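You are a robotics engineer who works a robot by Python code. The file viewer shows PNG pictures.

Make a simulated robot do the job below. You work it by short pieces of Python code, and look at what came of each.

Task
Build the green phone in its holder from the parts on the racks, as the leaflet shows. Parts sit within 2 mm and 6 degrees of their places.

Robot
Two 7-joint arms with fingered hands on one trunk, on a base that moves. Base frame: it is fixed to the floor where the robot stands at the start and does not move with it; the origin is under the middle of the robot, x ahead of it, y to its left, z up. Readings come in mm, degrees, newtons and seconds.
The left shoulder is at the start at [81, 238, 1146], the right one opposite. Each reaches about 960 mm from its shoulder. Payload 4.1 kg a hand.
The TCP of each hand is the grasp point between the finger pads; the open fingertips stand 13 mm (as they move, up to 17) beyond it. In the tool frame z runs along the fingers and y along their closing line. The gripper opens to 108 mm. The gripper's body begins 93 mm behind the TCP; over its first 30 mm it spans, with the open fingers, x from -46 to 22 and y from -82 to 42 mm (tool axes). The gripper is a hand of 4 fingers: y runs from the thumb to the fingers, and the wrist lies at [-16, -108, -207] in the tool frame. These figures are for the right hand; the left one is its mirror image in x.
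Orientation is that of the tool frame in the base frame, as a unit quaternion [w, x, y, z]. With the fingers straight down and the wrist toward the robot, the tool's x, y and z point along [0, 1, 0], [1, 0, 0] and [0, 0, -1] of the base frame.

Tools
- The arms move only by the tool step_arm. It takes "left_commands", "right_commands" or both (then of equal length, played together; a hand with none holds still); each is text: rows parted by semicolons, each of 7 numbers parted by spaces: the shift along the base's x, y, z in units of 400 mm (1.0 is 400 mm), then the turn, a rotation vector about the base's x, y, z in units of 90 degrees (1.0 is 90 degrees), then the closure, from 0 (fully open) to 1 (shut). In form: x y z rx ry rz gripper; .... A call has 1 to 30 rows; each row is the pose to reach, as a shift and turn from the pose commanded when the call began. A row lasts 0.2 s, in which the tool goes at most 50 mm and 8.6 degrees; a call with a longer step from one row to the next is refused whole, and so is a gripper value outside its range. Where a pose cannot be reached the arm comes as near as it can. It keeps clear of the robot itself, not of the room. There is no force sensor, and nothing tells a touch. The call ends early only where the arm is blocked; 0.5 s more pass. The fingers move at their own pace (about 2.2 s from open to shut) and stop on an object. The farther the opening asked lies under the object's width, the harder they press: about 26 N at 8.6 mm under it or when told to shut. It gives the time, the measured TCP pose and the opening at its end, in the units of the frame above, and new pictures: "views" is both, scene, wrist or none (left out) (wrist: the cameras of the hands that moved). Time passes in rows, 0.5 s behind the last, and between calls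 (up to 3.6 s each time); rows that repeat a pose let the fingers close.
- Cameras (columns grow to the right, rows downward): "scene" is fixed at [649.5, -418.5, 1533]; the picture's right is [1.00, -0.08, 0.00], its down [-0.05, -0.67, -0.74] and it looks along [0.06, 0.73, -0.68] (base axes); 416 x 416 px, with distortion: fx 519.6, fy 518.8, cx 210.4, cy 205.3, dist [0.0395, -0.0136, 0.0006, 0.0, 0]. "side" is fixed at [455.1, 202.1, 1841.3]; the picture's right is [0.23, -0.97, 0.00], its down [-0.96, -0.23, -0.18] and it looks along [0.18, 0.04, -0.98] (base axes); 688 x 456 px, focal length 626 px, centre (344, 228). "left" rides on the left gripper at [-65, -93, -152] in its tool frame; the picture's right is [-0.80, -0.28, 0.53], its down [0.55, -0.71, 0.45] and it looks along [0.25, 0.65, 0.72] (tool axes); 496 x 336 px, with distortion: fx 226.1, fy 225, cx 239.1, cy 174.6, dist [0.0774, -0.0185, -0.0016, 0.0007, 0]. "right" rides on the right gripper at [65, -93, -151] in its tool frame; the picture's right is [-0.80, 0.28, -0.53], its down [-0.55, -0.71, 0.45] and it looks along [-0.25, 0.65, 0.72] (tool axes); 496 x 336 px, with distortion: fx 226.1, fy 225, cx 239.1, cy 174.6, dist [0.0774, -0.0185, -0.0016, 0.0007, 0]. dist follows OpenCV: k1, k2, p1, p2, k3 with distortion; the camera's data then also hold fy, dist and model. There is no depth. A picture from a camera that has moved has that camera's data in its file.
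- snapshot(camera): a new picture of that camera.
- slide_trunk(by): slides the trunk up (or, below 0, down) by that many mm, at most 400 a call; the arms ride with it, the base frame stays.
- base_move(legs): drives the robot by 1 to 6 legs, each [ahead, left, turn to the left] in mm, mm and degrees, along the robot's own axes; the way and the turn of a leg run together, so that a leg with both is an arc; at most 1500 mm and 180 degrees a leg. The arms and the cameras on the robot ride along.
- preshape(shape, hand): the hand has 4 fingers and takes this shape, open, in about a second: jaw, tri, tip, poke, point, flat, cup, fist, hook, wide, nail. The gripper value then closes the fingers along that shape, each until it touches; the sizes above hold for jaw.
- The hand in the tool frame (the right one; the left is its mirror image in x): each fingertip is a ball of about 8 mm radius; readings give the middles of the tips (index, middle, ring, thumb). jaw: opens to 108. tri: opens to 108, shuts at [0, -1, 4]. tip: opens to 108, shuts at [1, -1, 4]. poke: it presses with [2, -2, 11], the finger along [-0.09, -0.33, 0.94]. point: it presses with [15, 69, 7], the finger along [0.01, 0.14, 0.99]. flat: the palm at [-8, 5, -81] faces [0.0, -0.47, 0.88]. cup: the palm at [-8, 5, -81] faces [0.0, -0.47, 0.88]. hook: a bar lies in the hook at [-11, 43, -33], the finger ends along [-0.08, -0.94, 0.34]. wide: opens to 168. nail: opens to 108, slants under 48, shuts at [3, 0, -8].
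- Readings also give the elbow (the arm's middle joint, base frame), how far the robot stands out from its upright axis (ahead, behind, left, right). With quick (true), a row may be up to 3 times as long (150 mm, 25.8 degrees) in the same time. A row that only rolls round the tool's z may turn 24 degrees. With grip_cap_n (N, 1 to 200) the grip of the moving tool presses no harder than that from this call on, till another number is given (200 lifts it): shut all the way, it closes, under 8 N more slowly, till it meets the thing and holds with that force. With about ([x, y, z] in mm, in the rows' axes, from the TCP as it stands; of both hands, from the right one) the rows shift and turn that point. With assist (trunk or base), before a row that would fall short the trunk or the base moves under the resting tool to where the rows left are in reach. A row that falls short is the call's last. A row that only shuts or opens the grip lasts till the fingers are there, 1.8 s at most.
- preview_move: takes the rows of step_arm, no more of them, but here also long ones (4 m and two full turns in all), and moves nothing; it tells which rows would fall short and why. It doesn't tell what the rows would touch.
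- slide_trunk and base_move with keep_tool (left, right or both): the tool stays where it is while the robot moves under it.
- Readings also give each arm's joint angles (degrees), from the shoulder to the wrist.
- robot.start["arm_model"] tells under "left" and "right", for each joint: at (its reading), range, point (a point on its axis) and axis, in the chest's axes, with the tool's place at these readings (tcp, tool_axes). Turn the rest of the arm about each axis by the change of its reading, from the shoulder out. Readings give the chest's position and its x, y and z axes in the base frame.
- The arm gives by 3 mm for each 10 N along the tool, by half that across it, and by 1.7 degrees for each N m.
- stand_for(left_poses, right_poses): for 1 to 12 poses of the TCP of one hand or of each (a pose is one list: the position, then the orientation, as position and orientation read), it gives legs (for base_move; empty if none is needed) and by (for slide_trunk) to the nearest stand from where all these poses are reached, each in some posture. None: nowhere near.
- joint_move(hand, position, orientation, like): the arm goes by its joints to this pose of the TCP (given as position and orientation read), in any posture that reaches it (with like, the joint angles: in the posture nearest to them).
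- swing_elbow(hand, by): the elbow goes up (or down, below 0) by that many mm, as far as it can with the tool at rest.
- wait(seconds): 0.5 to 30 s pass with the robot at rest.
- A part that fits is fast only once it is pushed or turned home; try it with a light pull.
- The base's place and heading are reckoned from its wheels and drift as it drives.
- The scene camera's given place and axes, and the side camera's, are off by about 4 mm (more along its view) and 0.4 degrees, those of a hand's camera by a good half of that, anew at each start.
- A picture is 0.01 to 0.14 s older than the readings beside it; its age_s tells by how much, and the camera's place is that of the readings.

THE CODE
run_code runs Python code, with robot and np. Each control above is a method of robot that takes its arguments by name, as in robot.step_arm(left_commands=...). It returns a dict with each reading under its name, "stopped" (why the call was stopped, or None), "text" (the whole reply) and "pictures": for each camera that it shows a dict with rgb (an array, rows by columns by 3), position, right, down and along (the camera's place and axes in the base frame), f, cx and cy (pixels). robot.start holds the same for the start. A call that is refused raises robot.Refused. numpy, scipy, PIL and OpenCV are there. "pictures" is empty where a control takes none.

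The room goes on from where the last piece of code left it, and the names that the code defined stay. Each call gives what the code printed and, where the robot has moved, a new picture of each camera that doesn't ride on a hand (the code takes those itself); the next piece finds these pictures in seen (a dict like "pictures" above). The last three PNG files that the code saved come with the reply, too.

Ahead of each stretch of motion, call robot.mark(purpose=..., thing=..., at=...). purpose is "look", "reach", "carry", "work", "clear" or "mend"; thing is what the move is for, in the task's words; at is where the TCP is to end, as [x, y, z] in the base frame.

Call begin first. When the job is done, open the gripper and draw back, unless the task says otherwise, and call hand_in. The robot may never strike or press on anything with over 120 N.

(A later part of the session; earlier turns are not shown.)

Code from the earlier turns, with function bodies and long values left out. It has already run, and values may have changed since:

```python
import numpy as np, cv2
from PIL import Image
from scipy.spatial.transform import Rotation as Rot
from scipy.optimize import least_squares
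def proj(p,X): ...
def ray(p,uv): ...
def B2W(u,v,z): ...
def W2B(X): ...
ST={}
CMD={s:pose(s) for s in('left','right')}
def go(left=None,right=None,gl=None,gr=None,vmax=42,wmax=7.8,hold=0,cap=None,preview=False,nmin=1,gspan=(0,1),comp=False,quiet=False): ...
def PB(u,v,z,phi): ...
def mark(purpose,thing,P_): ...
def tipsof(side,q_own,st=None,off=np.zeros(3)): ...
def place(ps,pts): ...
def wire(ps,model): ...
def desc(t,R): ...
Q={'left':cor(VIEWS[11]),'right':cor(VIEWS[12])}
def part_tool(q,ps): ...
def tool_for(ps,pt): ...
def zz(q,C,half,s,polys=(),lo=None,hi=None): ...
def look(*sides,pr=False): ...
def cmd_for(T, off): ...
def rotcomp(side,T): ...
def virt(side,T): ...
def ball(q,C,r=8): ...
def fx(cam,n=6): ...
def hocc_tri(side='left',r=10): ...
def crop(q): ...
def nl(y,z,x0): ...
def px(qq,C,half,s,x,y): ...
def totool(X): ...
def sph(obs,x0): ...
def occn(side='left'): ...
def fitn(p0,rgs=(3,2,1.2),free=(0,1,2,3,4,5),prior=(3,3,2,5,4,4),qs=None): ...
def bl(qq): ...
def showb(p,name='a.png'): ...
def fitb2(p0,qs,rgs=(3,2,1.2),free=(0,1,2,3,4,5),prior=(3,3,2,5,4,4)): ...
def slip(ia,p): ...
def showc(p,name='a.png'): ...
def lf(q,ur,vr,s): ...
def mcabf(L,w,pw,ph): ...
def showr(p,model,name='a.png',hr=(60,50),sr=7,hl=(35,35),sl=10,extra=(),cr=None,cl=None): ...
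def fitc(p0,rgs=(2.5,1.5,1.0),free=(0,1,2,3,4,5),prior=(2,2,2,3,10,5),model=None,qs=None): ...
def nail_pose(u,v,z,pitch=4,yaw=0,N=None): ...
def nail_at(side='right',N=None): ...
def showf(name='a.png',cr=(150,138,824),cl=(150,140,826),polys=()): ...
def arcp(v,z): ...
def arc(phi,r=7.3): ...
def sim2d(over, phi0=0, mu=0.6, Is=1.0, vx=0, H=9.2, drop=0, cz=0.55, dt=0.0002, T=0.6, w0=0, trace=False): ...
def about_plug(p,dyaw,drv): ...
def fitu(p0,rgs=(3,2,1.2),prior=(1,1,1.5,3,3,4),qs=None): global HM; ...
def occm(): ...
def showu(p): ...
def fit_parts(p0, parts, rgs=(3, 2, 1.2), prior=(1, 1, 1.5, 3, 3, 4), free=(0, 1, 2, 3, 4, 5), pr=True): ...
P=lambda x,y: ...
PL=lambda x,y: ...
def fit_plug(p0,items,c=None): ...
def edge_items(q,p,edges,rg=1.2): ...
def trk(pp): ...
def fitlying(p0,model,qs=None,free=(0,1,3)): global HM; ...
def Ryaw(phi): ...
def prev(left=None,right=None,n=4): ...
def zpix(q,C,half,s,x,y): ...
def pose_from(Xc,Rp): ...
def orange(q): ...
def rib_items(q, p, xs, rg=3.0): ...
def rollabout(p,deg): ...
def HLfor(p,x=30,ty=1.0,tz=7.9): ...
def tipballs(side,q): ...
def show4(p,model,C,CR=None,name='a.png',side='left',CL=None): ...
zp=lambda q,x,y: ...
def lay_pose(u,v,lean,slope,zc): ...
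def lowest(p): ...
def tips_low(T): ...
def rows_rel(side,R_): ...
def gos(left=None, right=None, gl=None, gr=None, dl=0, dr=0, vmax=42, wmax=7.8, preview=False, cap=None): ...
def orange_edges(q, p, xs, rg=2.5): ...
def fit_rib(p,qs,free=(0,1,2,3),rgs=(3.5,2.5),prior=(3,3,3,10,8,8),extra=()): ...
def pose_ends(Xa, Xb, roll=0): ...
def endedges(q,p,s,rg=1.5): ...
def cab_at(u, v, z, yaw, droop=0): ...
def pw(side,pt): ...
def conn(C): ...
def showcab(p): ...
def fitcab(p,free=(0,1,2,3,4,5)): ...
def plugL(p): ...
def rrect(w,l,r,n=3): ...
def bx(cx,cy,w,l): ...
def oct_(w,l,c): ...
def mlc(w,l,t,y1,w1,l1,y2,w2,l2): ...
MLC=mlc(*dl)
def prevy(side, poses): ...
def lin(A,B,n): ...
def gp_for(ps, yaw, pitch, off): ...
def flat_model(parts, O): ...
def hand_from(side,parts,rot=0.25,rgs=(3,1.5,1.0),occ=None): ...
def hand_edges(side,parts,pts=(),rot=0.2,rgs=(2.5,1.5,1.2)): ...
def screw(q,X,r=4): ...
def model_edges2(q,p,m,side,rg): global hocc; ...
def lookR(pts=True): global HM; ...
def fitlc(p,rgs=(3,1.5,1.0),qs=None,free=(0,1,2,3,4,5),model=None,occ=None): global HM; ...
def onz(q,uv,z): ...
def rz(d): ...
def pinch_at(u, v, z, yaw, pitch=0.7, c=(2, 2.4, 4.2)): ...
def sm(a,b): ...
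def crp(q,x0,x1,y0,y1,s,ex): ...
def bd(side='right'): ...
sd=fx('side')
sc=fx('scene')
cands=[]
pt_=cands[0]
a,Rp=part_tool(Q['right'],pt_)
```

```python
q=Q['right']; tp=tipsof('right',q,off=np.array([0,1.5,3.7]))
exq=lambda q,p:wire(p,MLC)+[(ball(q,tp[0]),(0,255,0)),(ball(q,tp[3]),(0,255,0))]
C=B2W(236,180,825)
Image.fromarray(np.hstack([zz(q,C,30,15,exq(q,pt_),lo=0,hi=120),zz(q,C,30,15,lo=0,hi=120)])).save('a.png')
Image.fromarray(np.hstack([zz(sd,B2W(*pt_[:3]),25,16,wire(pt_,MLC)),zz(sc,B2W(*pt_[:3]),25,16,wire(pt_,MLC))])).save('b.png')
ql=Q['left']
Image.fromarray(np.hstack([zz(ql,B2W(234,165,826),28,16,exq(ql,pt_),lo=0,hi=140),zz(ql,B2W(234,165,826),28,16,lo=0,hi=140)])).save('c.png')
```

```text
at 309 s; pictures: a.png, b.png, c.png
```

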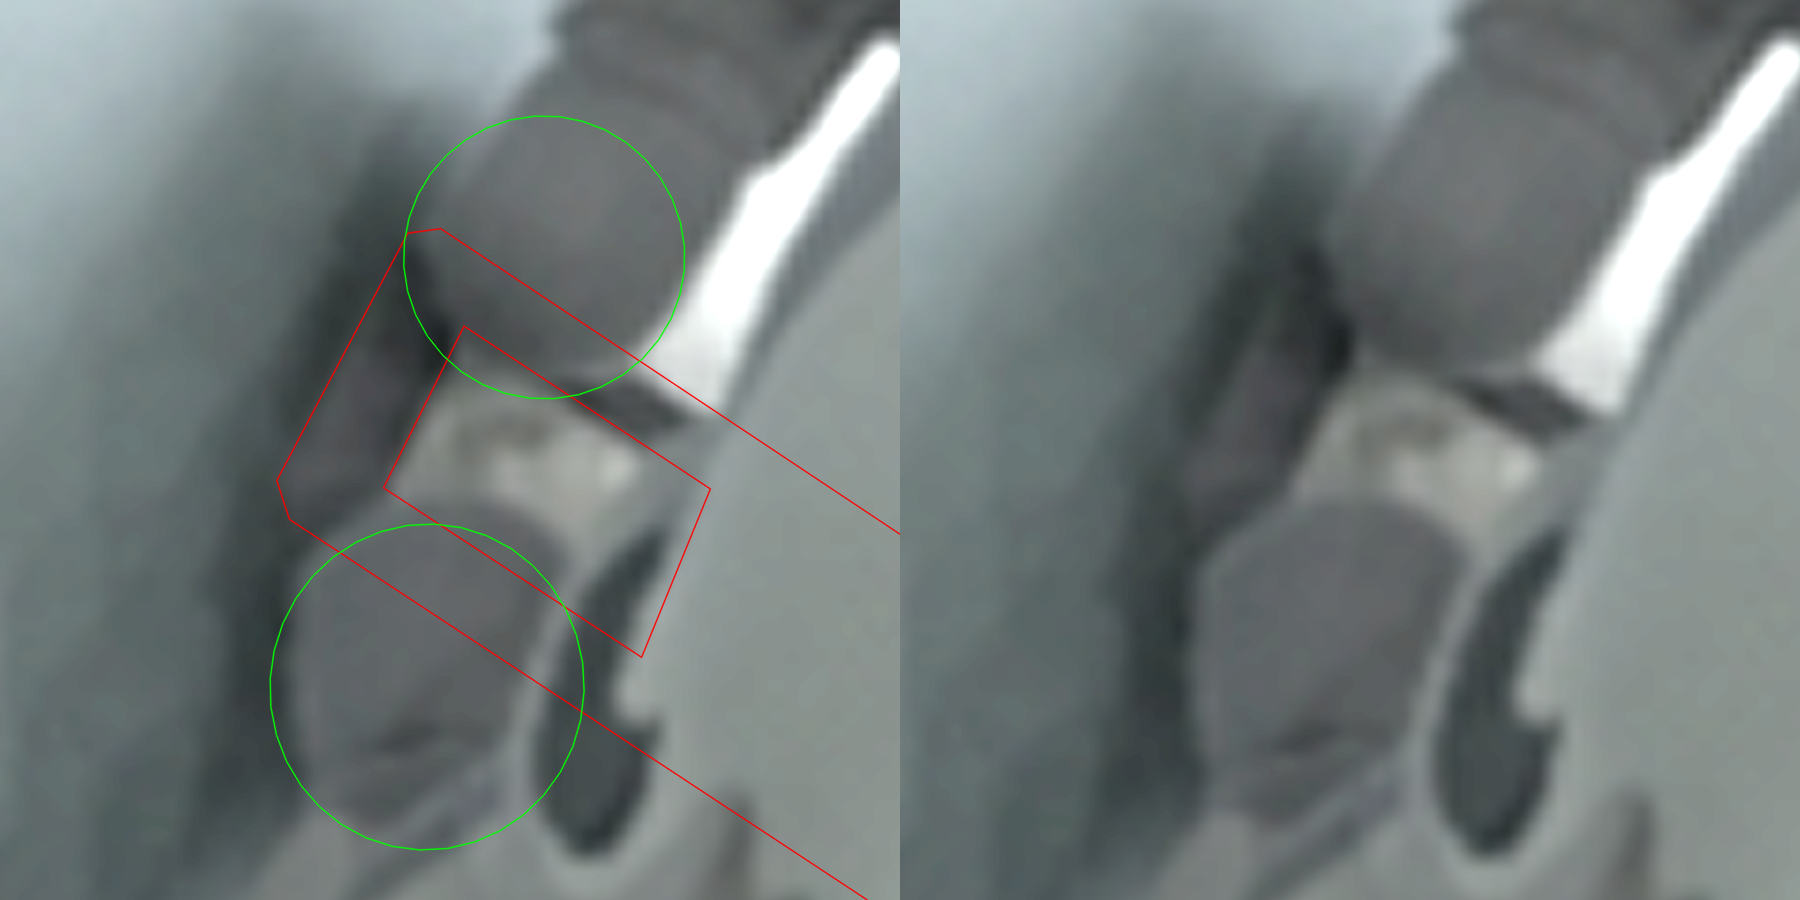

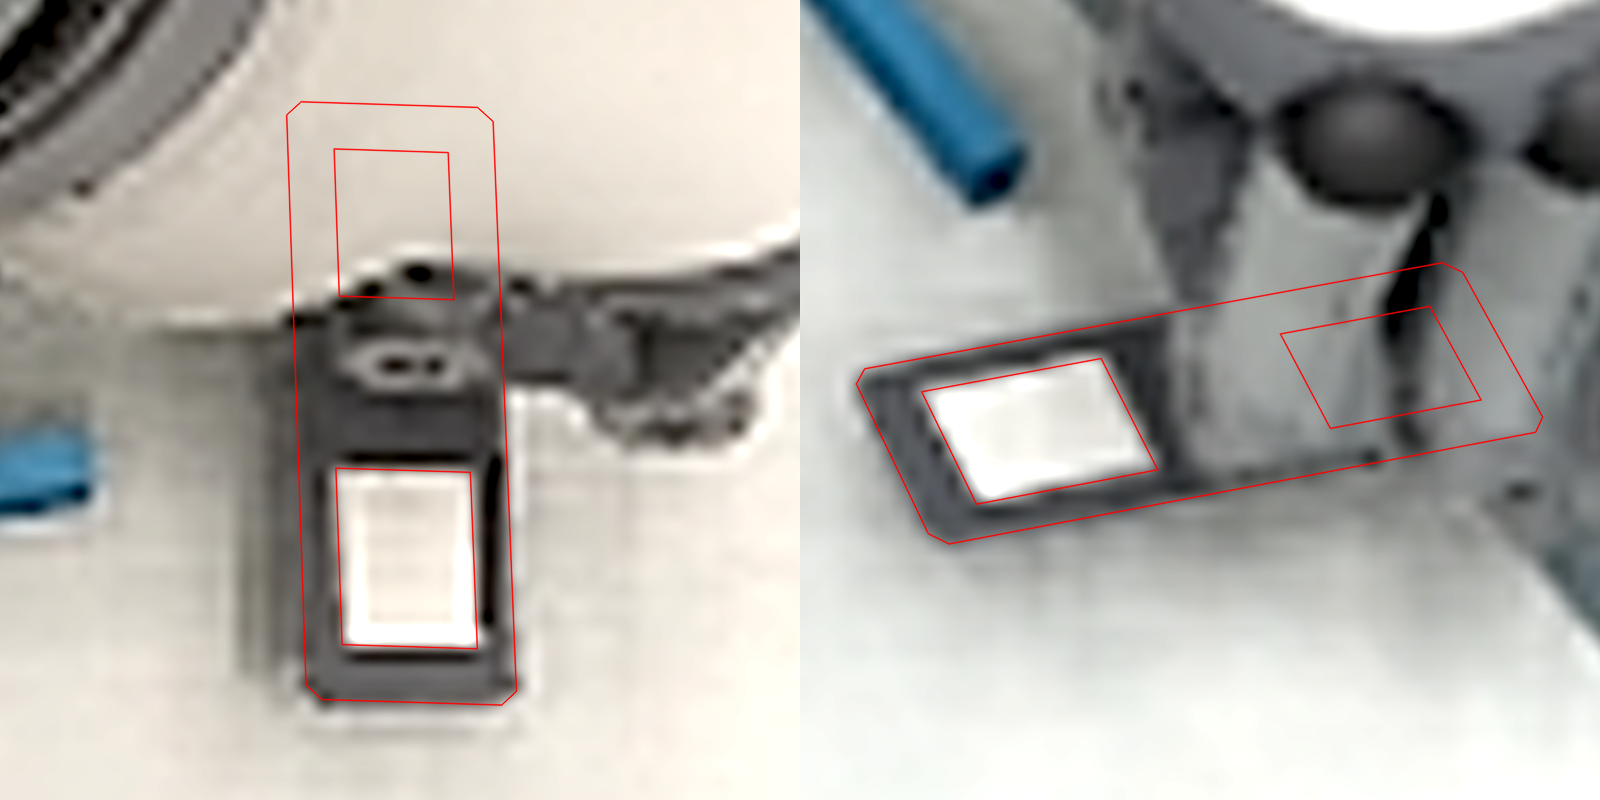

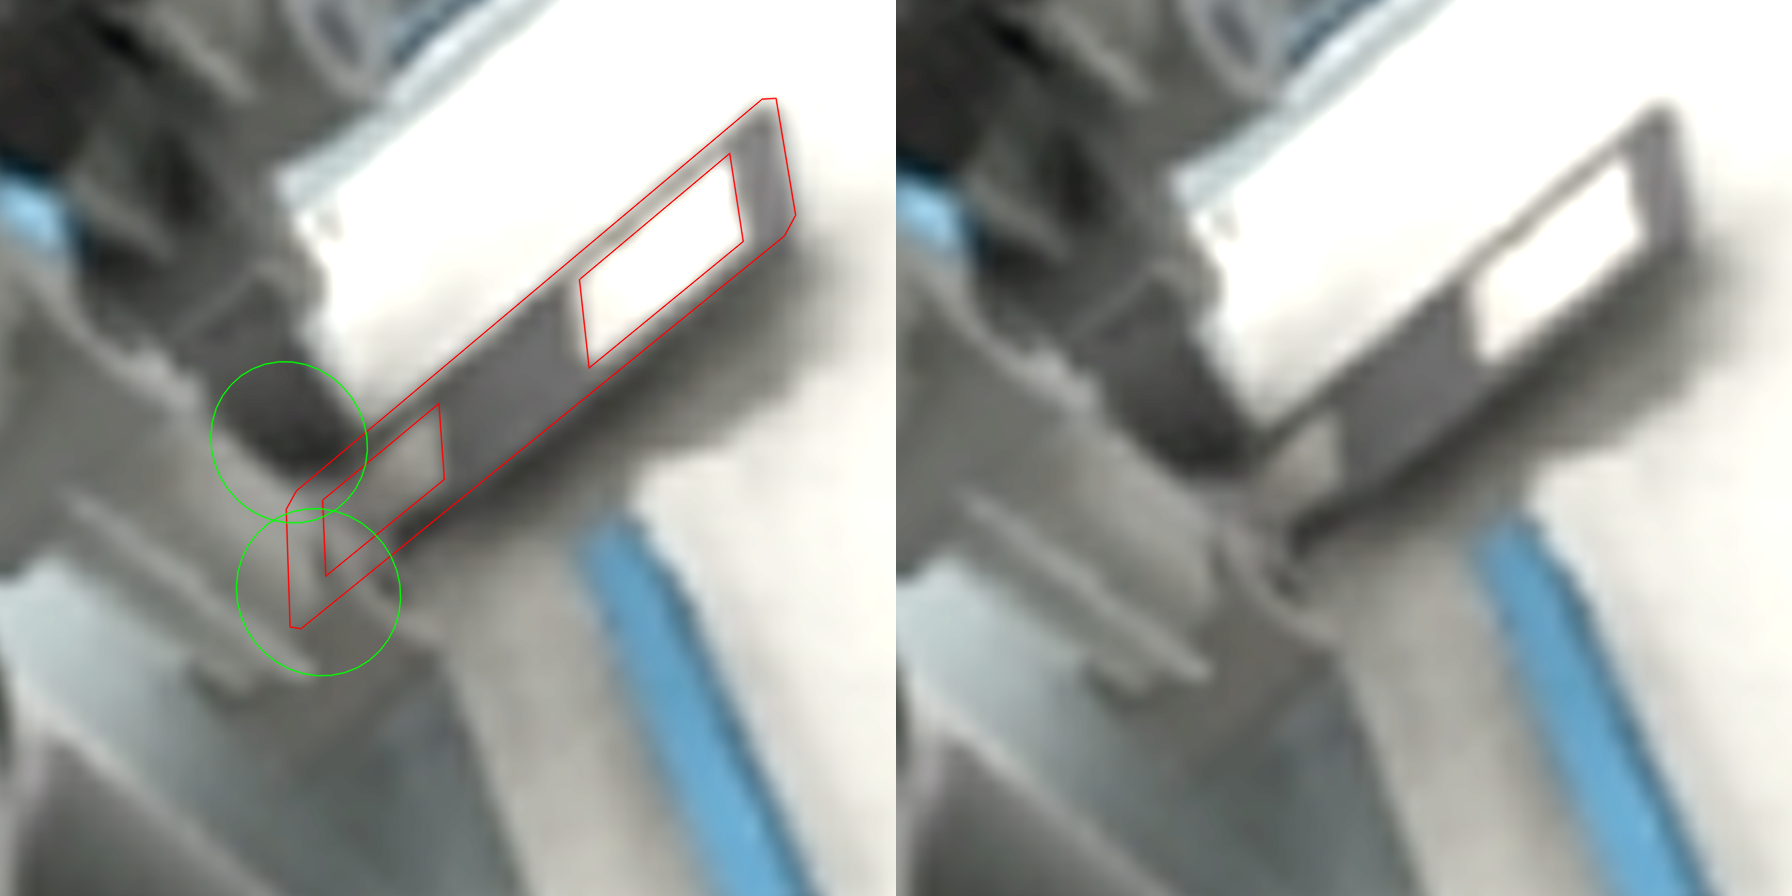

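```python
pt_=fitlc(pt_,qs=[Q['left'],sd,sc,Q['right']],rgs=(1.5,1.2,1.0))
ptL=part_tool(Q['right'],pt_); print(ptL[0].round(2))
Tf=tool_for([71.7,32.4,843.6,0.3,-3,0],ptL); print(desc(*Tf))
c=W2B(CMD['right'][0]); R0=CMD['right'][1]; print(c)
W=[(B2W(c[0],c[1]-1,c[2]+5),rz(0)),(B2W(c[0]-2,c[1]-12,c[2]+12),rz(8)),(B2W(222,135,842),rz(48)),(B2W(195,105,843),rz(95))]
go(right=W,vmax=14,wmax=6.5,preview=True)
r=go(right=W,vmax=14,wmax=6.5,quiet=True); print(ST['stopped'],bd())
look('left','right')
sd=fx('side'); sc=fx('scene')
pg=pw('right',ptL); print(pg.round(1))
showr(pg,MLC,hr=(110,75),sr=4,hl=(45,30),sl=10)
```

```text
pose [232.66, 153.51, 828.03, 169.29, -6.8, 2.44] dims [] sd [0.05, 0.05, 0.05, 0.15, 0.14, 0.26] | n,med px [(356, 188, 0.12), (None, 194, 0.25), (None, 194, 0.13), (357, 33, 0.24)]
[-25.2   3.2  -1.5]
[77.71, 7.83, 846.37] yaw 96.04 tilt -10.37 1.88
[235.3 177.7 828. ]
18 rows every row is in reach
right fingertips at the last pose, as now bent (base frame): [[783.0, 110.0, 850.0], [770.0, 93.0, 902.0], [775.0, 75.0, 908.0], [758.0, 100.0, 852.0]]
None (14.84, 0.0, [2.6, 8.3, -8.2], [2.3, -6.5, -9.2], [192.5, 103.7, 844.7])
#358 left [3.43, 158.42, 875.35] yaw -89.56 tilt 0.23 0.23 | true-cmd [-1.57, -1.58, 1.35] open 18.8 [-8.7, 17.4, 4.2] [1.1, -18.6, 3.2] [n 32 med 0.06 sd 0.27 ph [0.4, 0.16, 0.21]]
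#359 right [192.14, 104.37, 842.78] yaw -0.02 tilt 0.95 0.40 | true-cmd [-2.86, -0.63, -0.22] open 0.0 [2.6, 8.3, -8.2] [2.3, -6.5, -9.2] [n 23 med 0.09 sd 0.31 ph [0.4, -0.15, 0.05]]
[217.3 107.6 844.2 -96.1  -1.7  -6.7]
at 313 s; pictures: scene, side, a.png
```

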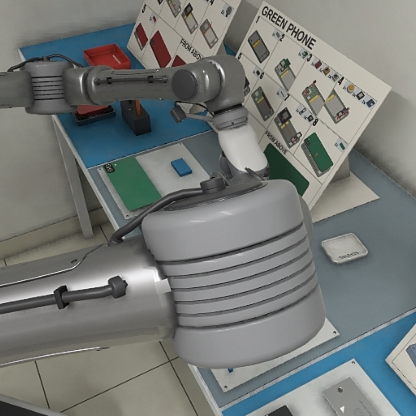

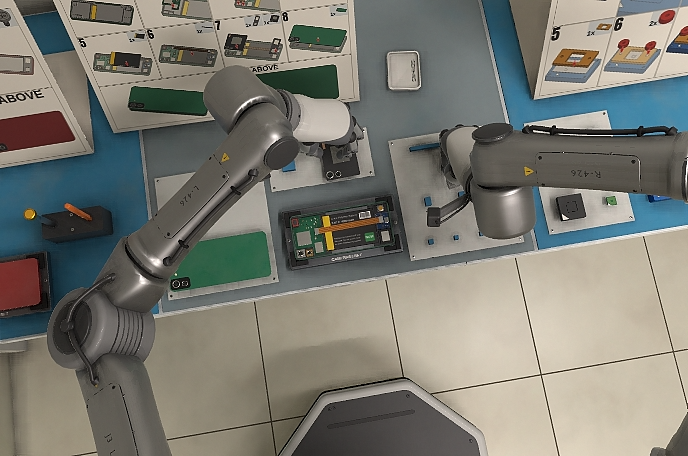

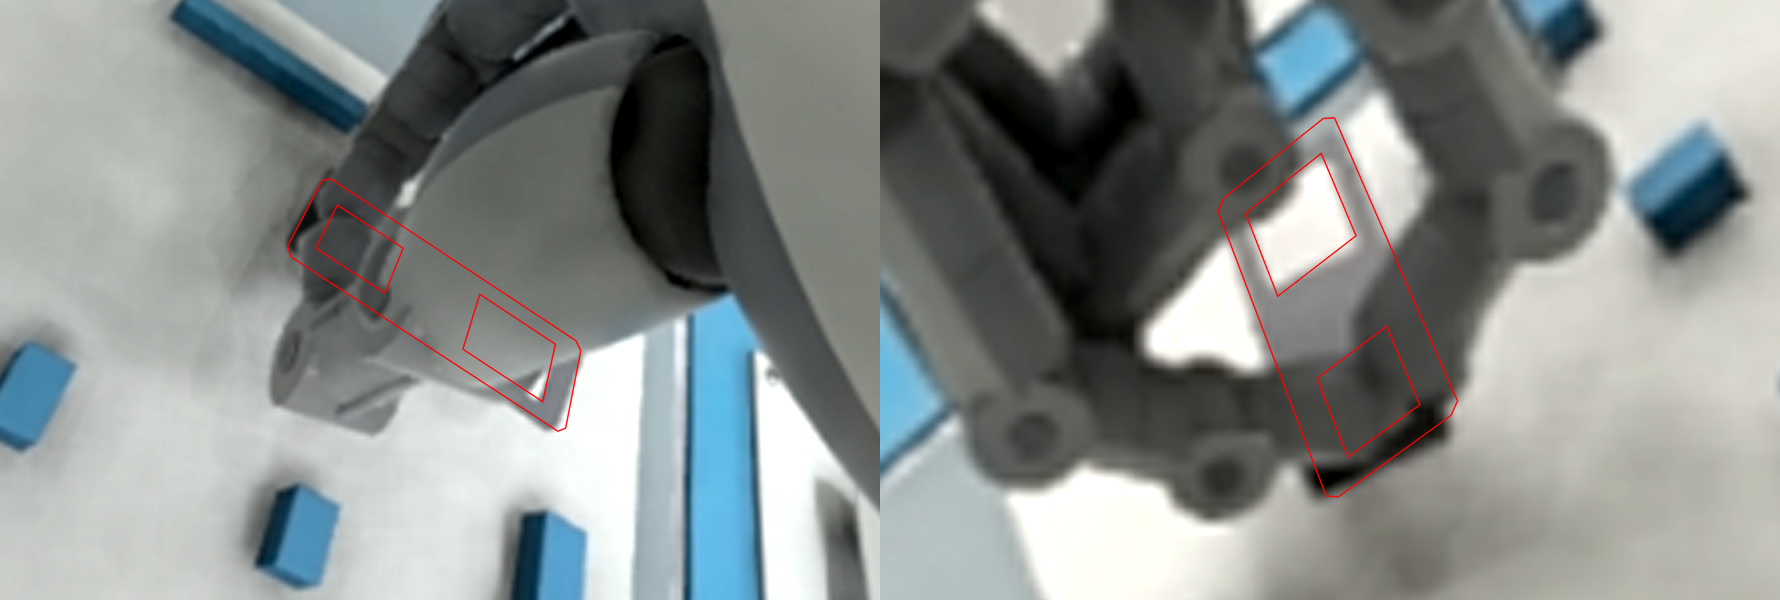

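```python
ql=Q['left']; q=Q['right']; tp=tipsof('right',q,off=np.array([0,1.5,3.7]))
Image.fromarray(np.hstack([zz(ql,B2W(*pg[:3]),28,16,exq(ql,pg),lo=0,hi=160),zz(ql,B2W(*pg[:3]),28,16,lo=0,hi=160)])).save('a.png')
C=B2W(*pg[:3])
Image.fromarray(np.hstack([zz(q,C,(55,45),8,exq(q,pg),lo=0,hi=170),zz(q,C,(55,45),8,lo=0,hi=170)])).save('b.png')
```

```text
at 313 s; pictures: a.png, b.png
```

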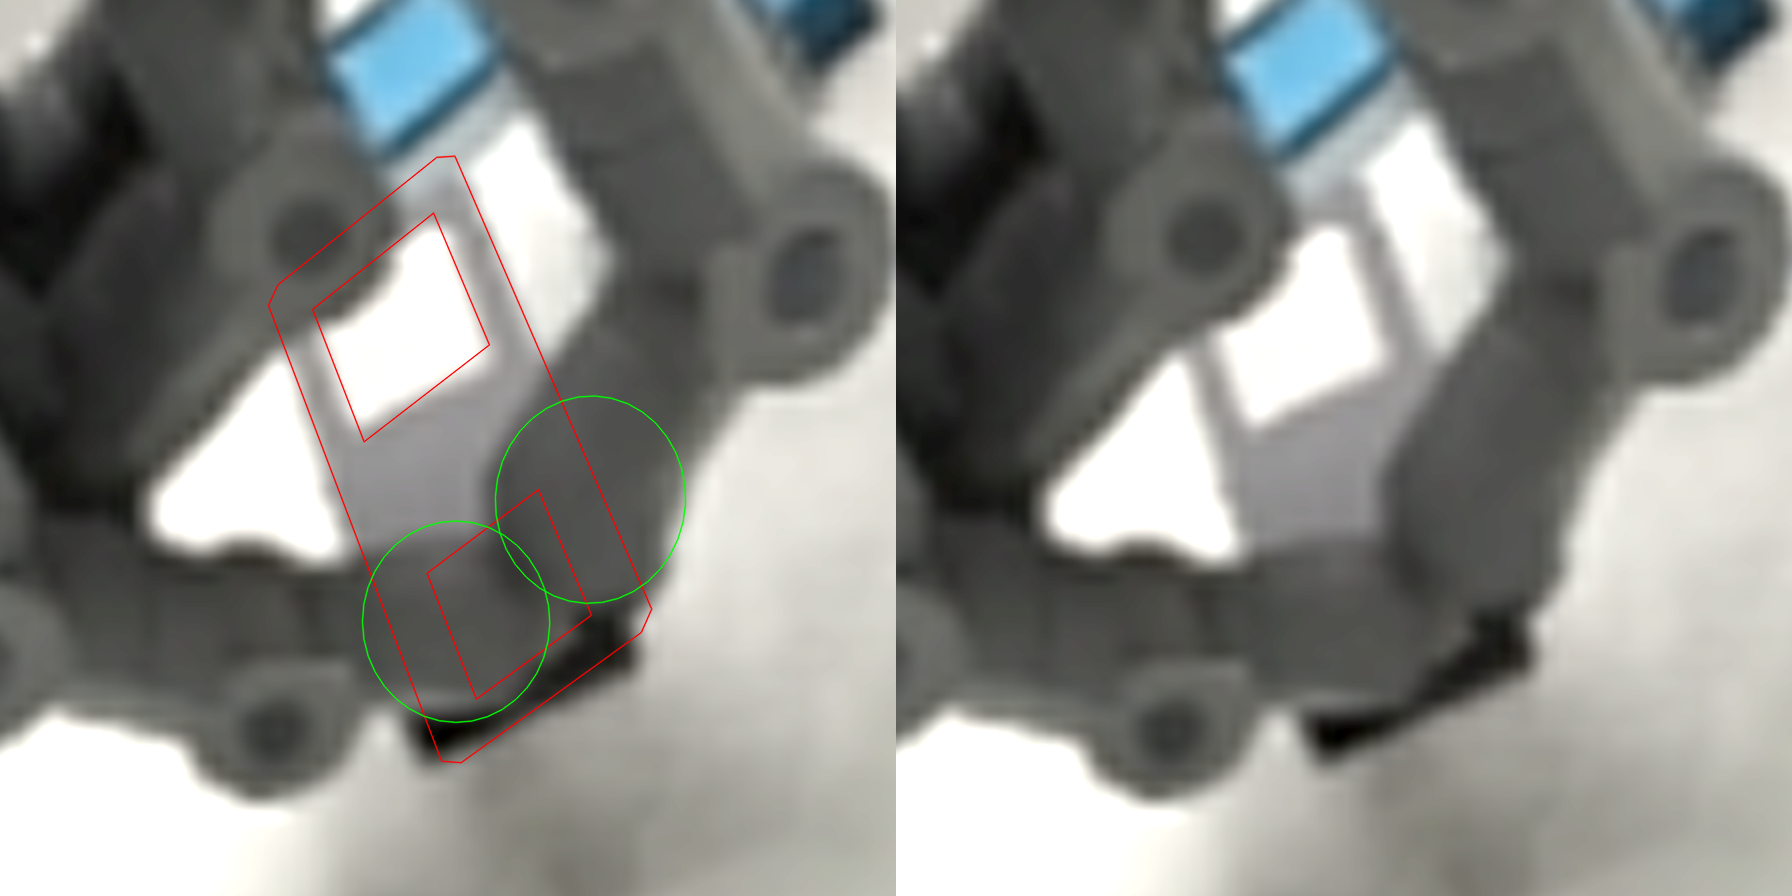

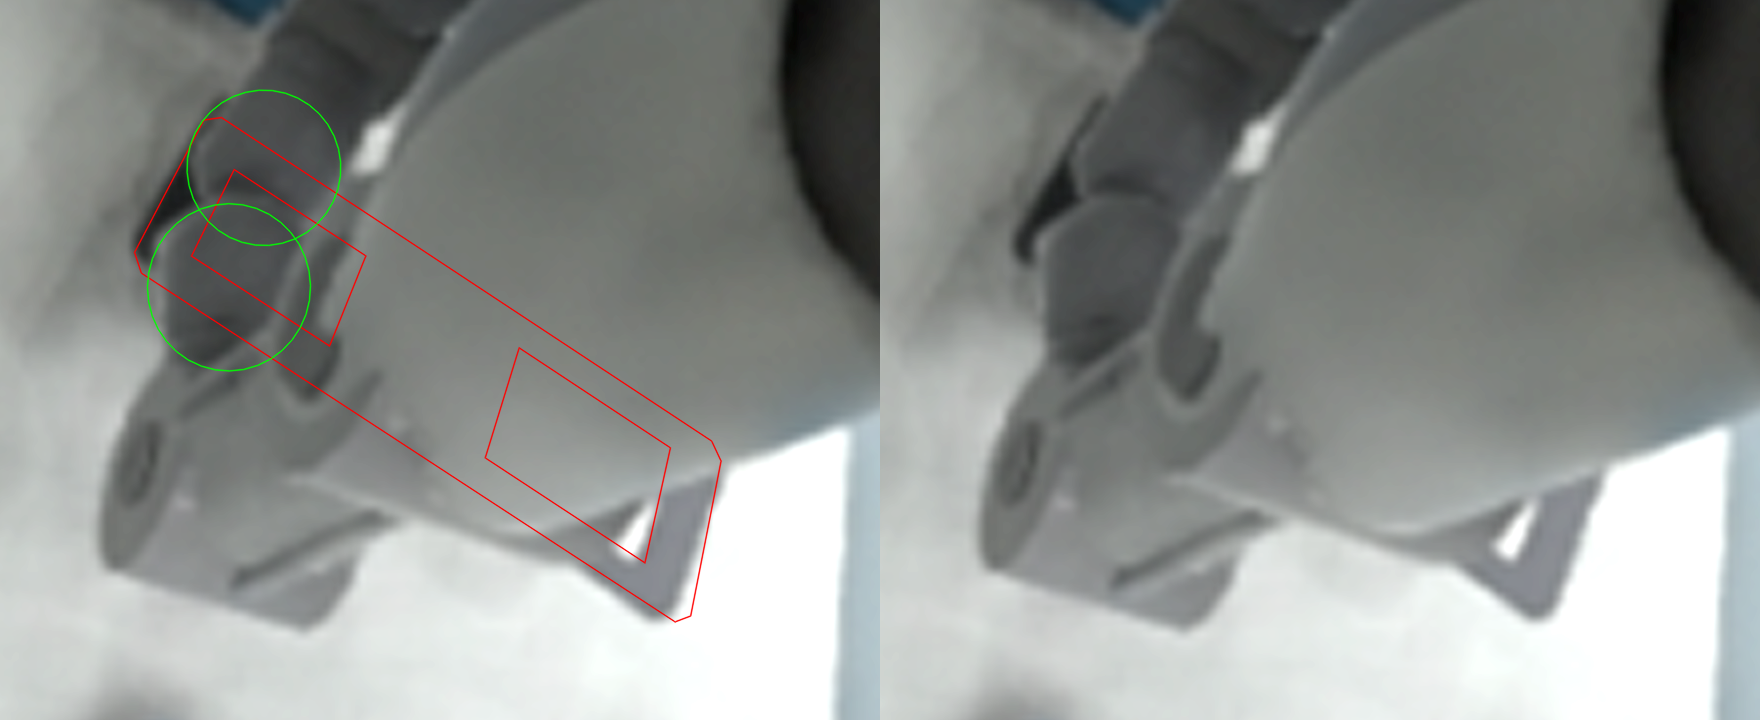

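```python
def zpx(q,C,half,s,xy):
    c=proj(q,C)[0]; hx,hy=(half,half) if np.isscalar(half) else half
    return np.array([c[0]-hx+xy[0]/s,c[1]-hy+xy[1]/s])
C=B2W(*pg[:3])
def near_model(q,half,s,xy,p):
    pts=np.array([(x,y,0) for poly,_,_ in MLC for x,y in poly]); uv=proj(q,place(p,pts)); return pts[np.argmin(np.linalg.norm(uv-zpx(q,C,half,s,xy),axis=1))]
print(near_model(ql,28,16,(364,441),pg),near_model(ql,28,16,(489,345),pg),near_model(ql,28,16,(433,213),pg),near_model(ql,28,16,(450,763),pg),near_model(q,(55,45),8,(645,562),pg))
sx=np.sign(near_model(ql,28,16,(364,441),pg)[0])
obs=[(ql,(sx*7.08,8.04,0),zpx(ql,C,28,16,(358,432))),(ql,(-sx*7.08,8.04,0),zpx(ql,C,28,16,(497,362))),(ql,(-sx*7.08,28.23,0),zpx(ql,C,28,16,(440,215))),
     (ql,(sx*10.4,-33.9,-0.4),zpx(ql,C,28,16,(432,768))),(ql,(-sx*10.4,-33.9,-0.4),zpx(ql,C,28,16,(638,662))),
     (q,(-sx*10.4,33.9,-0.4),zpx(q,C,(55,45),8,(660,619))),(q,(-sx*7.08,28.23,0),zpx(q,C,(55,45),8,(632,564))),(q,(-sx*10.4,-33.9,-0.4),zpx(q,C,(55,45),8,(136,258)))]
s=least_squares(lambda p:np.concatenate([proj(q_,place(p,[X]))[0]-e for q_,X,e in obs]),pg); print(s.x.round(2),s.fun.round(2))
ph_=s.x
a,Rp=part_tool(q,ph_); print(a.round(2),[(a+Rp@[x,-27,0]).round(2) for x in(-11,0,11)])
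Image.fromarray(np.hstack([zz(ql,C,28,14,exq(ql,ph_),lo=0,hi=160),zz(q,C,(55,49),8,exq(q,ph_),lo=0,hi=170)])).save('a.png')
```

```text
[-7.1  8.   0. ] [7.1 8.  0. ] [ 7.1 28.2  0. ] [-11.  -32.9   0. ] [ 7.1 28.2  0. ]
[217.3 108.4 843.8 -97.2   8.5  -8.1] [-0.3  0.3 -0.3  0.1  0.1  0.8 -0.4 -0.1  0.4 -0.3  0.7  0.7  0.1 -0.  -0.7 -0.4]
[-25.2   4.1  -1.2] [array([ 0.1, 18.4,  0.7]), array([1.4, 7.7, 2.4]), array([ 2.6, -3.2,  4. ])]
at 313 s; pictures: a.png
```

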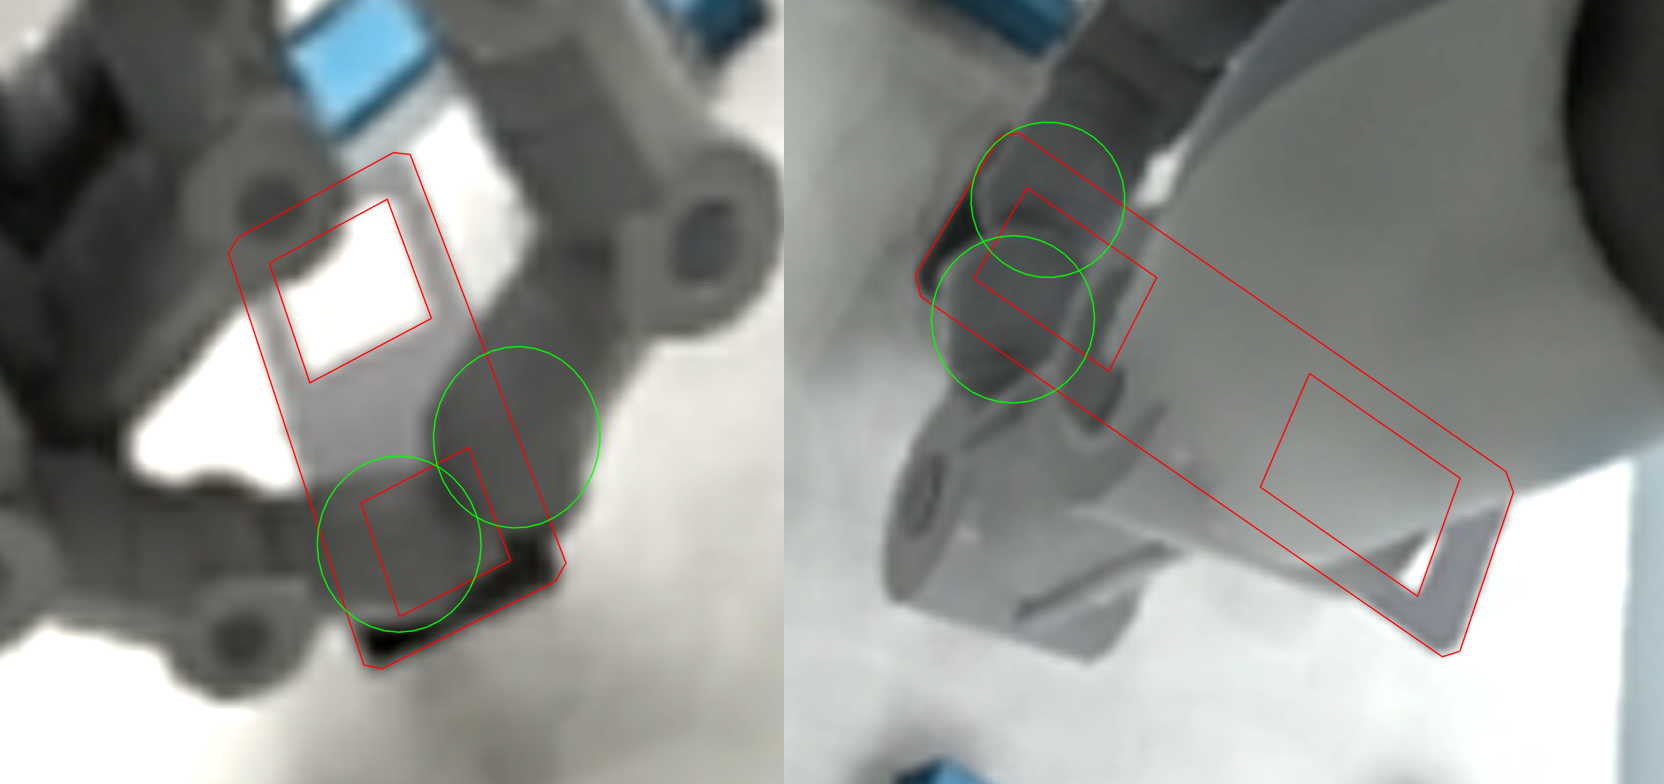

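```python
t,R=q['tool']
def onx(qq,px_,x,T=None):
    t,R=T or q['tool']; d=ray(qq,px_); d=np.array(d).reshape(-1)[-3:]
    o=R.T@(qq['position']-t); dd=R.T@d; return o+dd*(x-o[0])/dd[0]
C=B2W(*pg[:3])
for nm,xy in [('DIP centre',(275,735)),('DIP low',(270,803)),('thumb disc c',(810,272)),('thumb low',(790,385)),('idx ball low',(470,695))]:
    print(nm,[onx(ql,zpx(ql,C,28,16,xy),x).round(1).tolist() for x in (3,10,13)])
for nm,xy in [('PIP c',(1035-880,432)),('PIP low',(1030-880,490))]:
    print(nm,[onx(ql,zpx(ql,C,(45,30),10,xy),x).round(1).tolist() for x in (3,10,13)])
ptL=(a,Rp)
for ru,rv in [(-3,0),(-2,4),(-1,-4),(-1,-8)]:
    Tf=tool_for([71.7,32.4,843.6,0.3,ru,rv],ptL); print(ru,rv,desc(*Tf))
```

```text
DIP centre [[3.0, 27.7, -7.0], [10.0, 26.7, -11.3], [13.0, 26.3, -13.1]]
DIP low [[3.0, 31.8, -2.0], [10.0, 30.7, -6.5], [13.0, 30.2, -8.4]]
thumb disc c [[3.0, -29.3, -9.7], [10.0, -28.8, -14.0], [13.0, -28.6, -15.8]]
thumb low [[3.0, -23.5, -2.8], [10.0, -23.1, -7.2], [13.0, -23.0, -9.1]]
idx ball low [[3.0, 12.5, 1.7], [10.0, 11.9, -2.8], [13.0, 11.6, -4.8]]
PIP c [[3.0, 42.8, -29.5], [10.0, 41.4, -33.2], [13.0, 40.8, -34.8]]
PIP low [[3.0, 48.5, -23.5], [10.0, 47.0, -27.4], [13.0, 46.4, -29.1]]
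-3 0 [78.84, 8.29, 847.98] yaw 98.37 tilt -10.41 -8.67
-2 4 [79.07, 8.2, 847.06] yaw 98.12 tilt -9.44 -4.64
-1 -4 [78.59, 8.15, 847.63] yaw 98.25 tilt -8.40 -12.64
-1 -8 [78.3, 8.16, 848.1] yaw 98.42 tilt -8.34 -16.64
at 313 s; pictures: none, as the robot has not moved
```

```python
Th=tool_for([71.7,32.4,852.5,0.3,-3,0],ptL)
Tc=rotcomp('right',cmd_for(Th,(0,-0.5,-1)))
T0=CMD['right']
from scipy.spatial.transform import Slerp
sl=Slerp([0,1],Rot.from_matrix([T0[1],Tc[1]]))
W=[(B2W(160,72,855),sl(0.3).as_matrix()),(B2W(115,32,862),sl(0.7).as_matrix()),Tc]
go(right=W,vmax=16,wmax=6,preview=True)
mark('carry','lower cover',tool_for([71.7,32.4,843.6,0.3,-3,0],ptL))
r=go(right=W,vmax=16,wmax=6,quiet=True); print(ST['stopped'],bd())
look('left','right')
sd=fx('side'); sc=fx('scene')
pg=pw('right',ptL); print(pg.round(1))
showr(pg,MLC,hr=(110,75),sr=4,hl=(60,37.5),sl=8)
```

```text
19 rows every row is in reach
right fingertips at the last pose, as now bent (base frame): [[631.0, 179.0, 865.0], [652.0, 186.0, 913.0], [670.0, 194.0, 917.0], [638.0, 168.0, 868.0]]
None (12.32, 0.0, [3.3, 7.0, -6.9], [2.3, -5.1, -9.0], [75.5, 8.2, 858.1])
#360 left [3.64, 158.26, 875.48] yaw -89.57 tilt 0.23 0.21 | true-cmd [-1.36, -1.74, 1.48] open 18.8 [-8.7, 17.4, 4.2] [1.1, -18.6, 3.2] [n 19 med 0.03 sd 0.35 ph [0.4, -0.15, 0.05]]
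#361 right [78.86, 9.0, 856.76] yaw 98.46 tilt -10.50 -8.39 | true-cmd [0.03, 0.21, -1.12] open 0.0 [3.3, 7.0, -6.9] [2.3, -5.1, -9.0] [n 30 med 0.11 sd 0.34 ph [0.4, -0.15, 0.05]]
[ 71.7  33.1 852.4   0.4  -3.1   0.3]
at 317 s; pictures: scene, side, a.png
```

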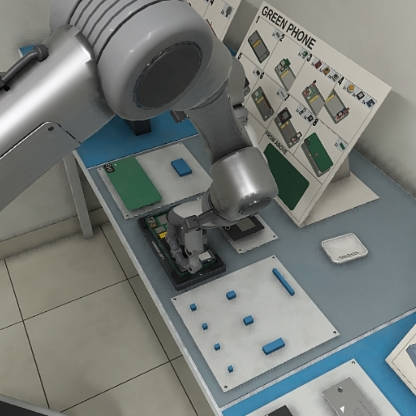

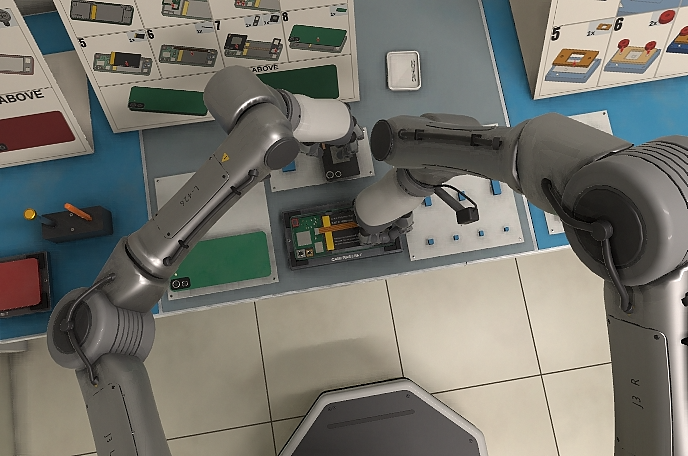

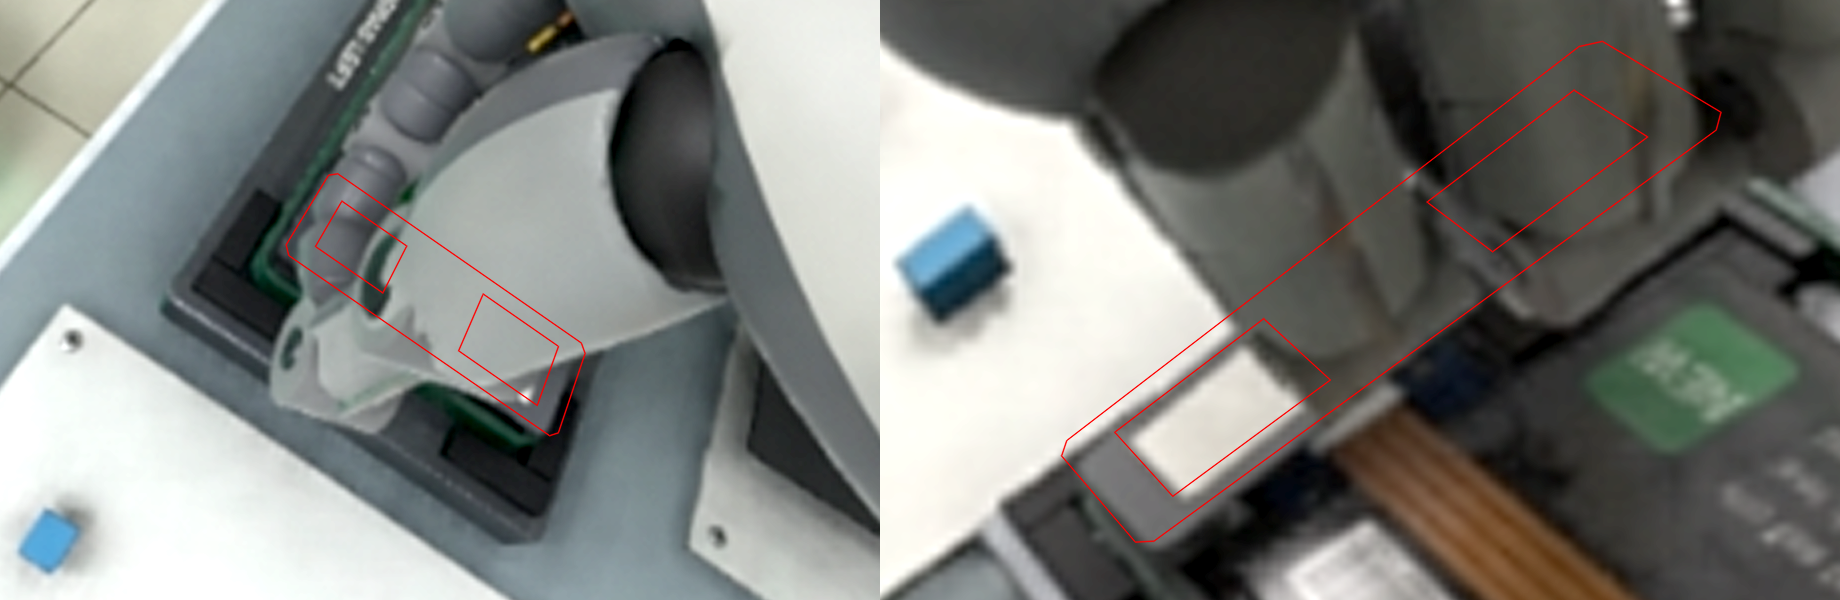

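```python
ql=Q['left']; q=Q['right']; tp=tipsof('right',q,off=np.array([0,2.5,2.2]))
C=B2W(*pg[:3]); Cl=B2W(71,50,851)
Image.fromarray(np.hstack([zz(ql,Cl,32,14,exq(ql,pg),lo=0,hi=190),zz(ql,Cl,32,14,lo=0,hi=190)])).save('a.png')
Image.fromarray(np.hstack([zz(q,C,(55,45),8,exq(q,pg),lo=0,hi=170),zz(q,C,(55,45),8,lo=0,hi=170)])).save('b.png')
Image.fromarray(np.hstack([zz(sc,C,22,20,exq(sc,pg),lo=0,hi=170),zz(sc,C,22,20,lo=0,hi=170)])).save('c.png')
```

```text
at 317 s; pictures: a.png, b.png, c.png
```

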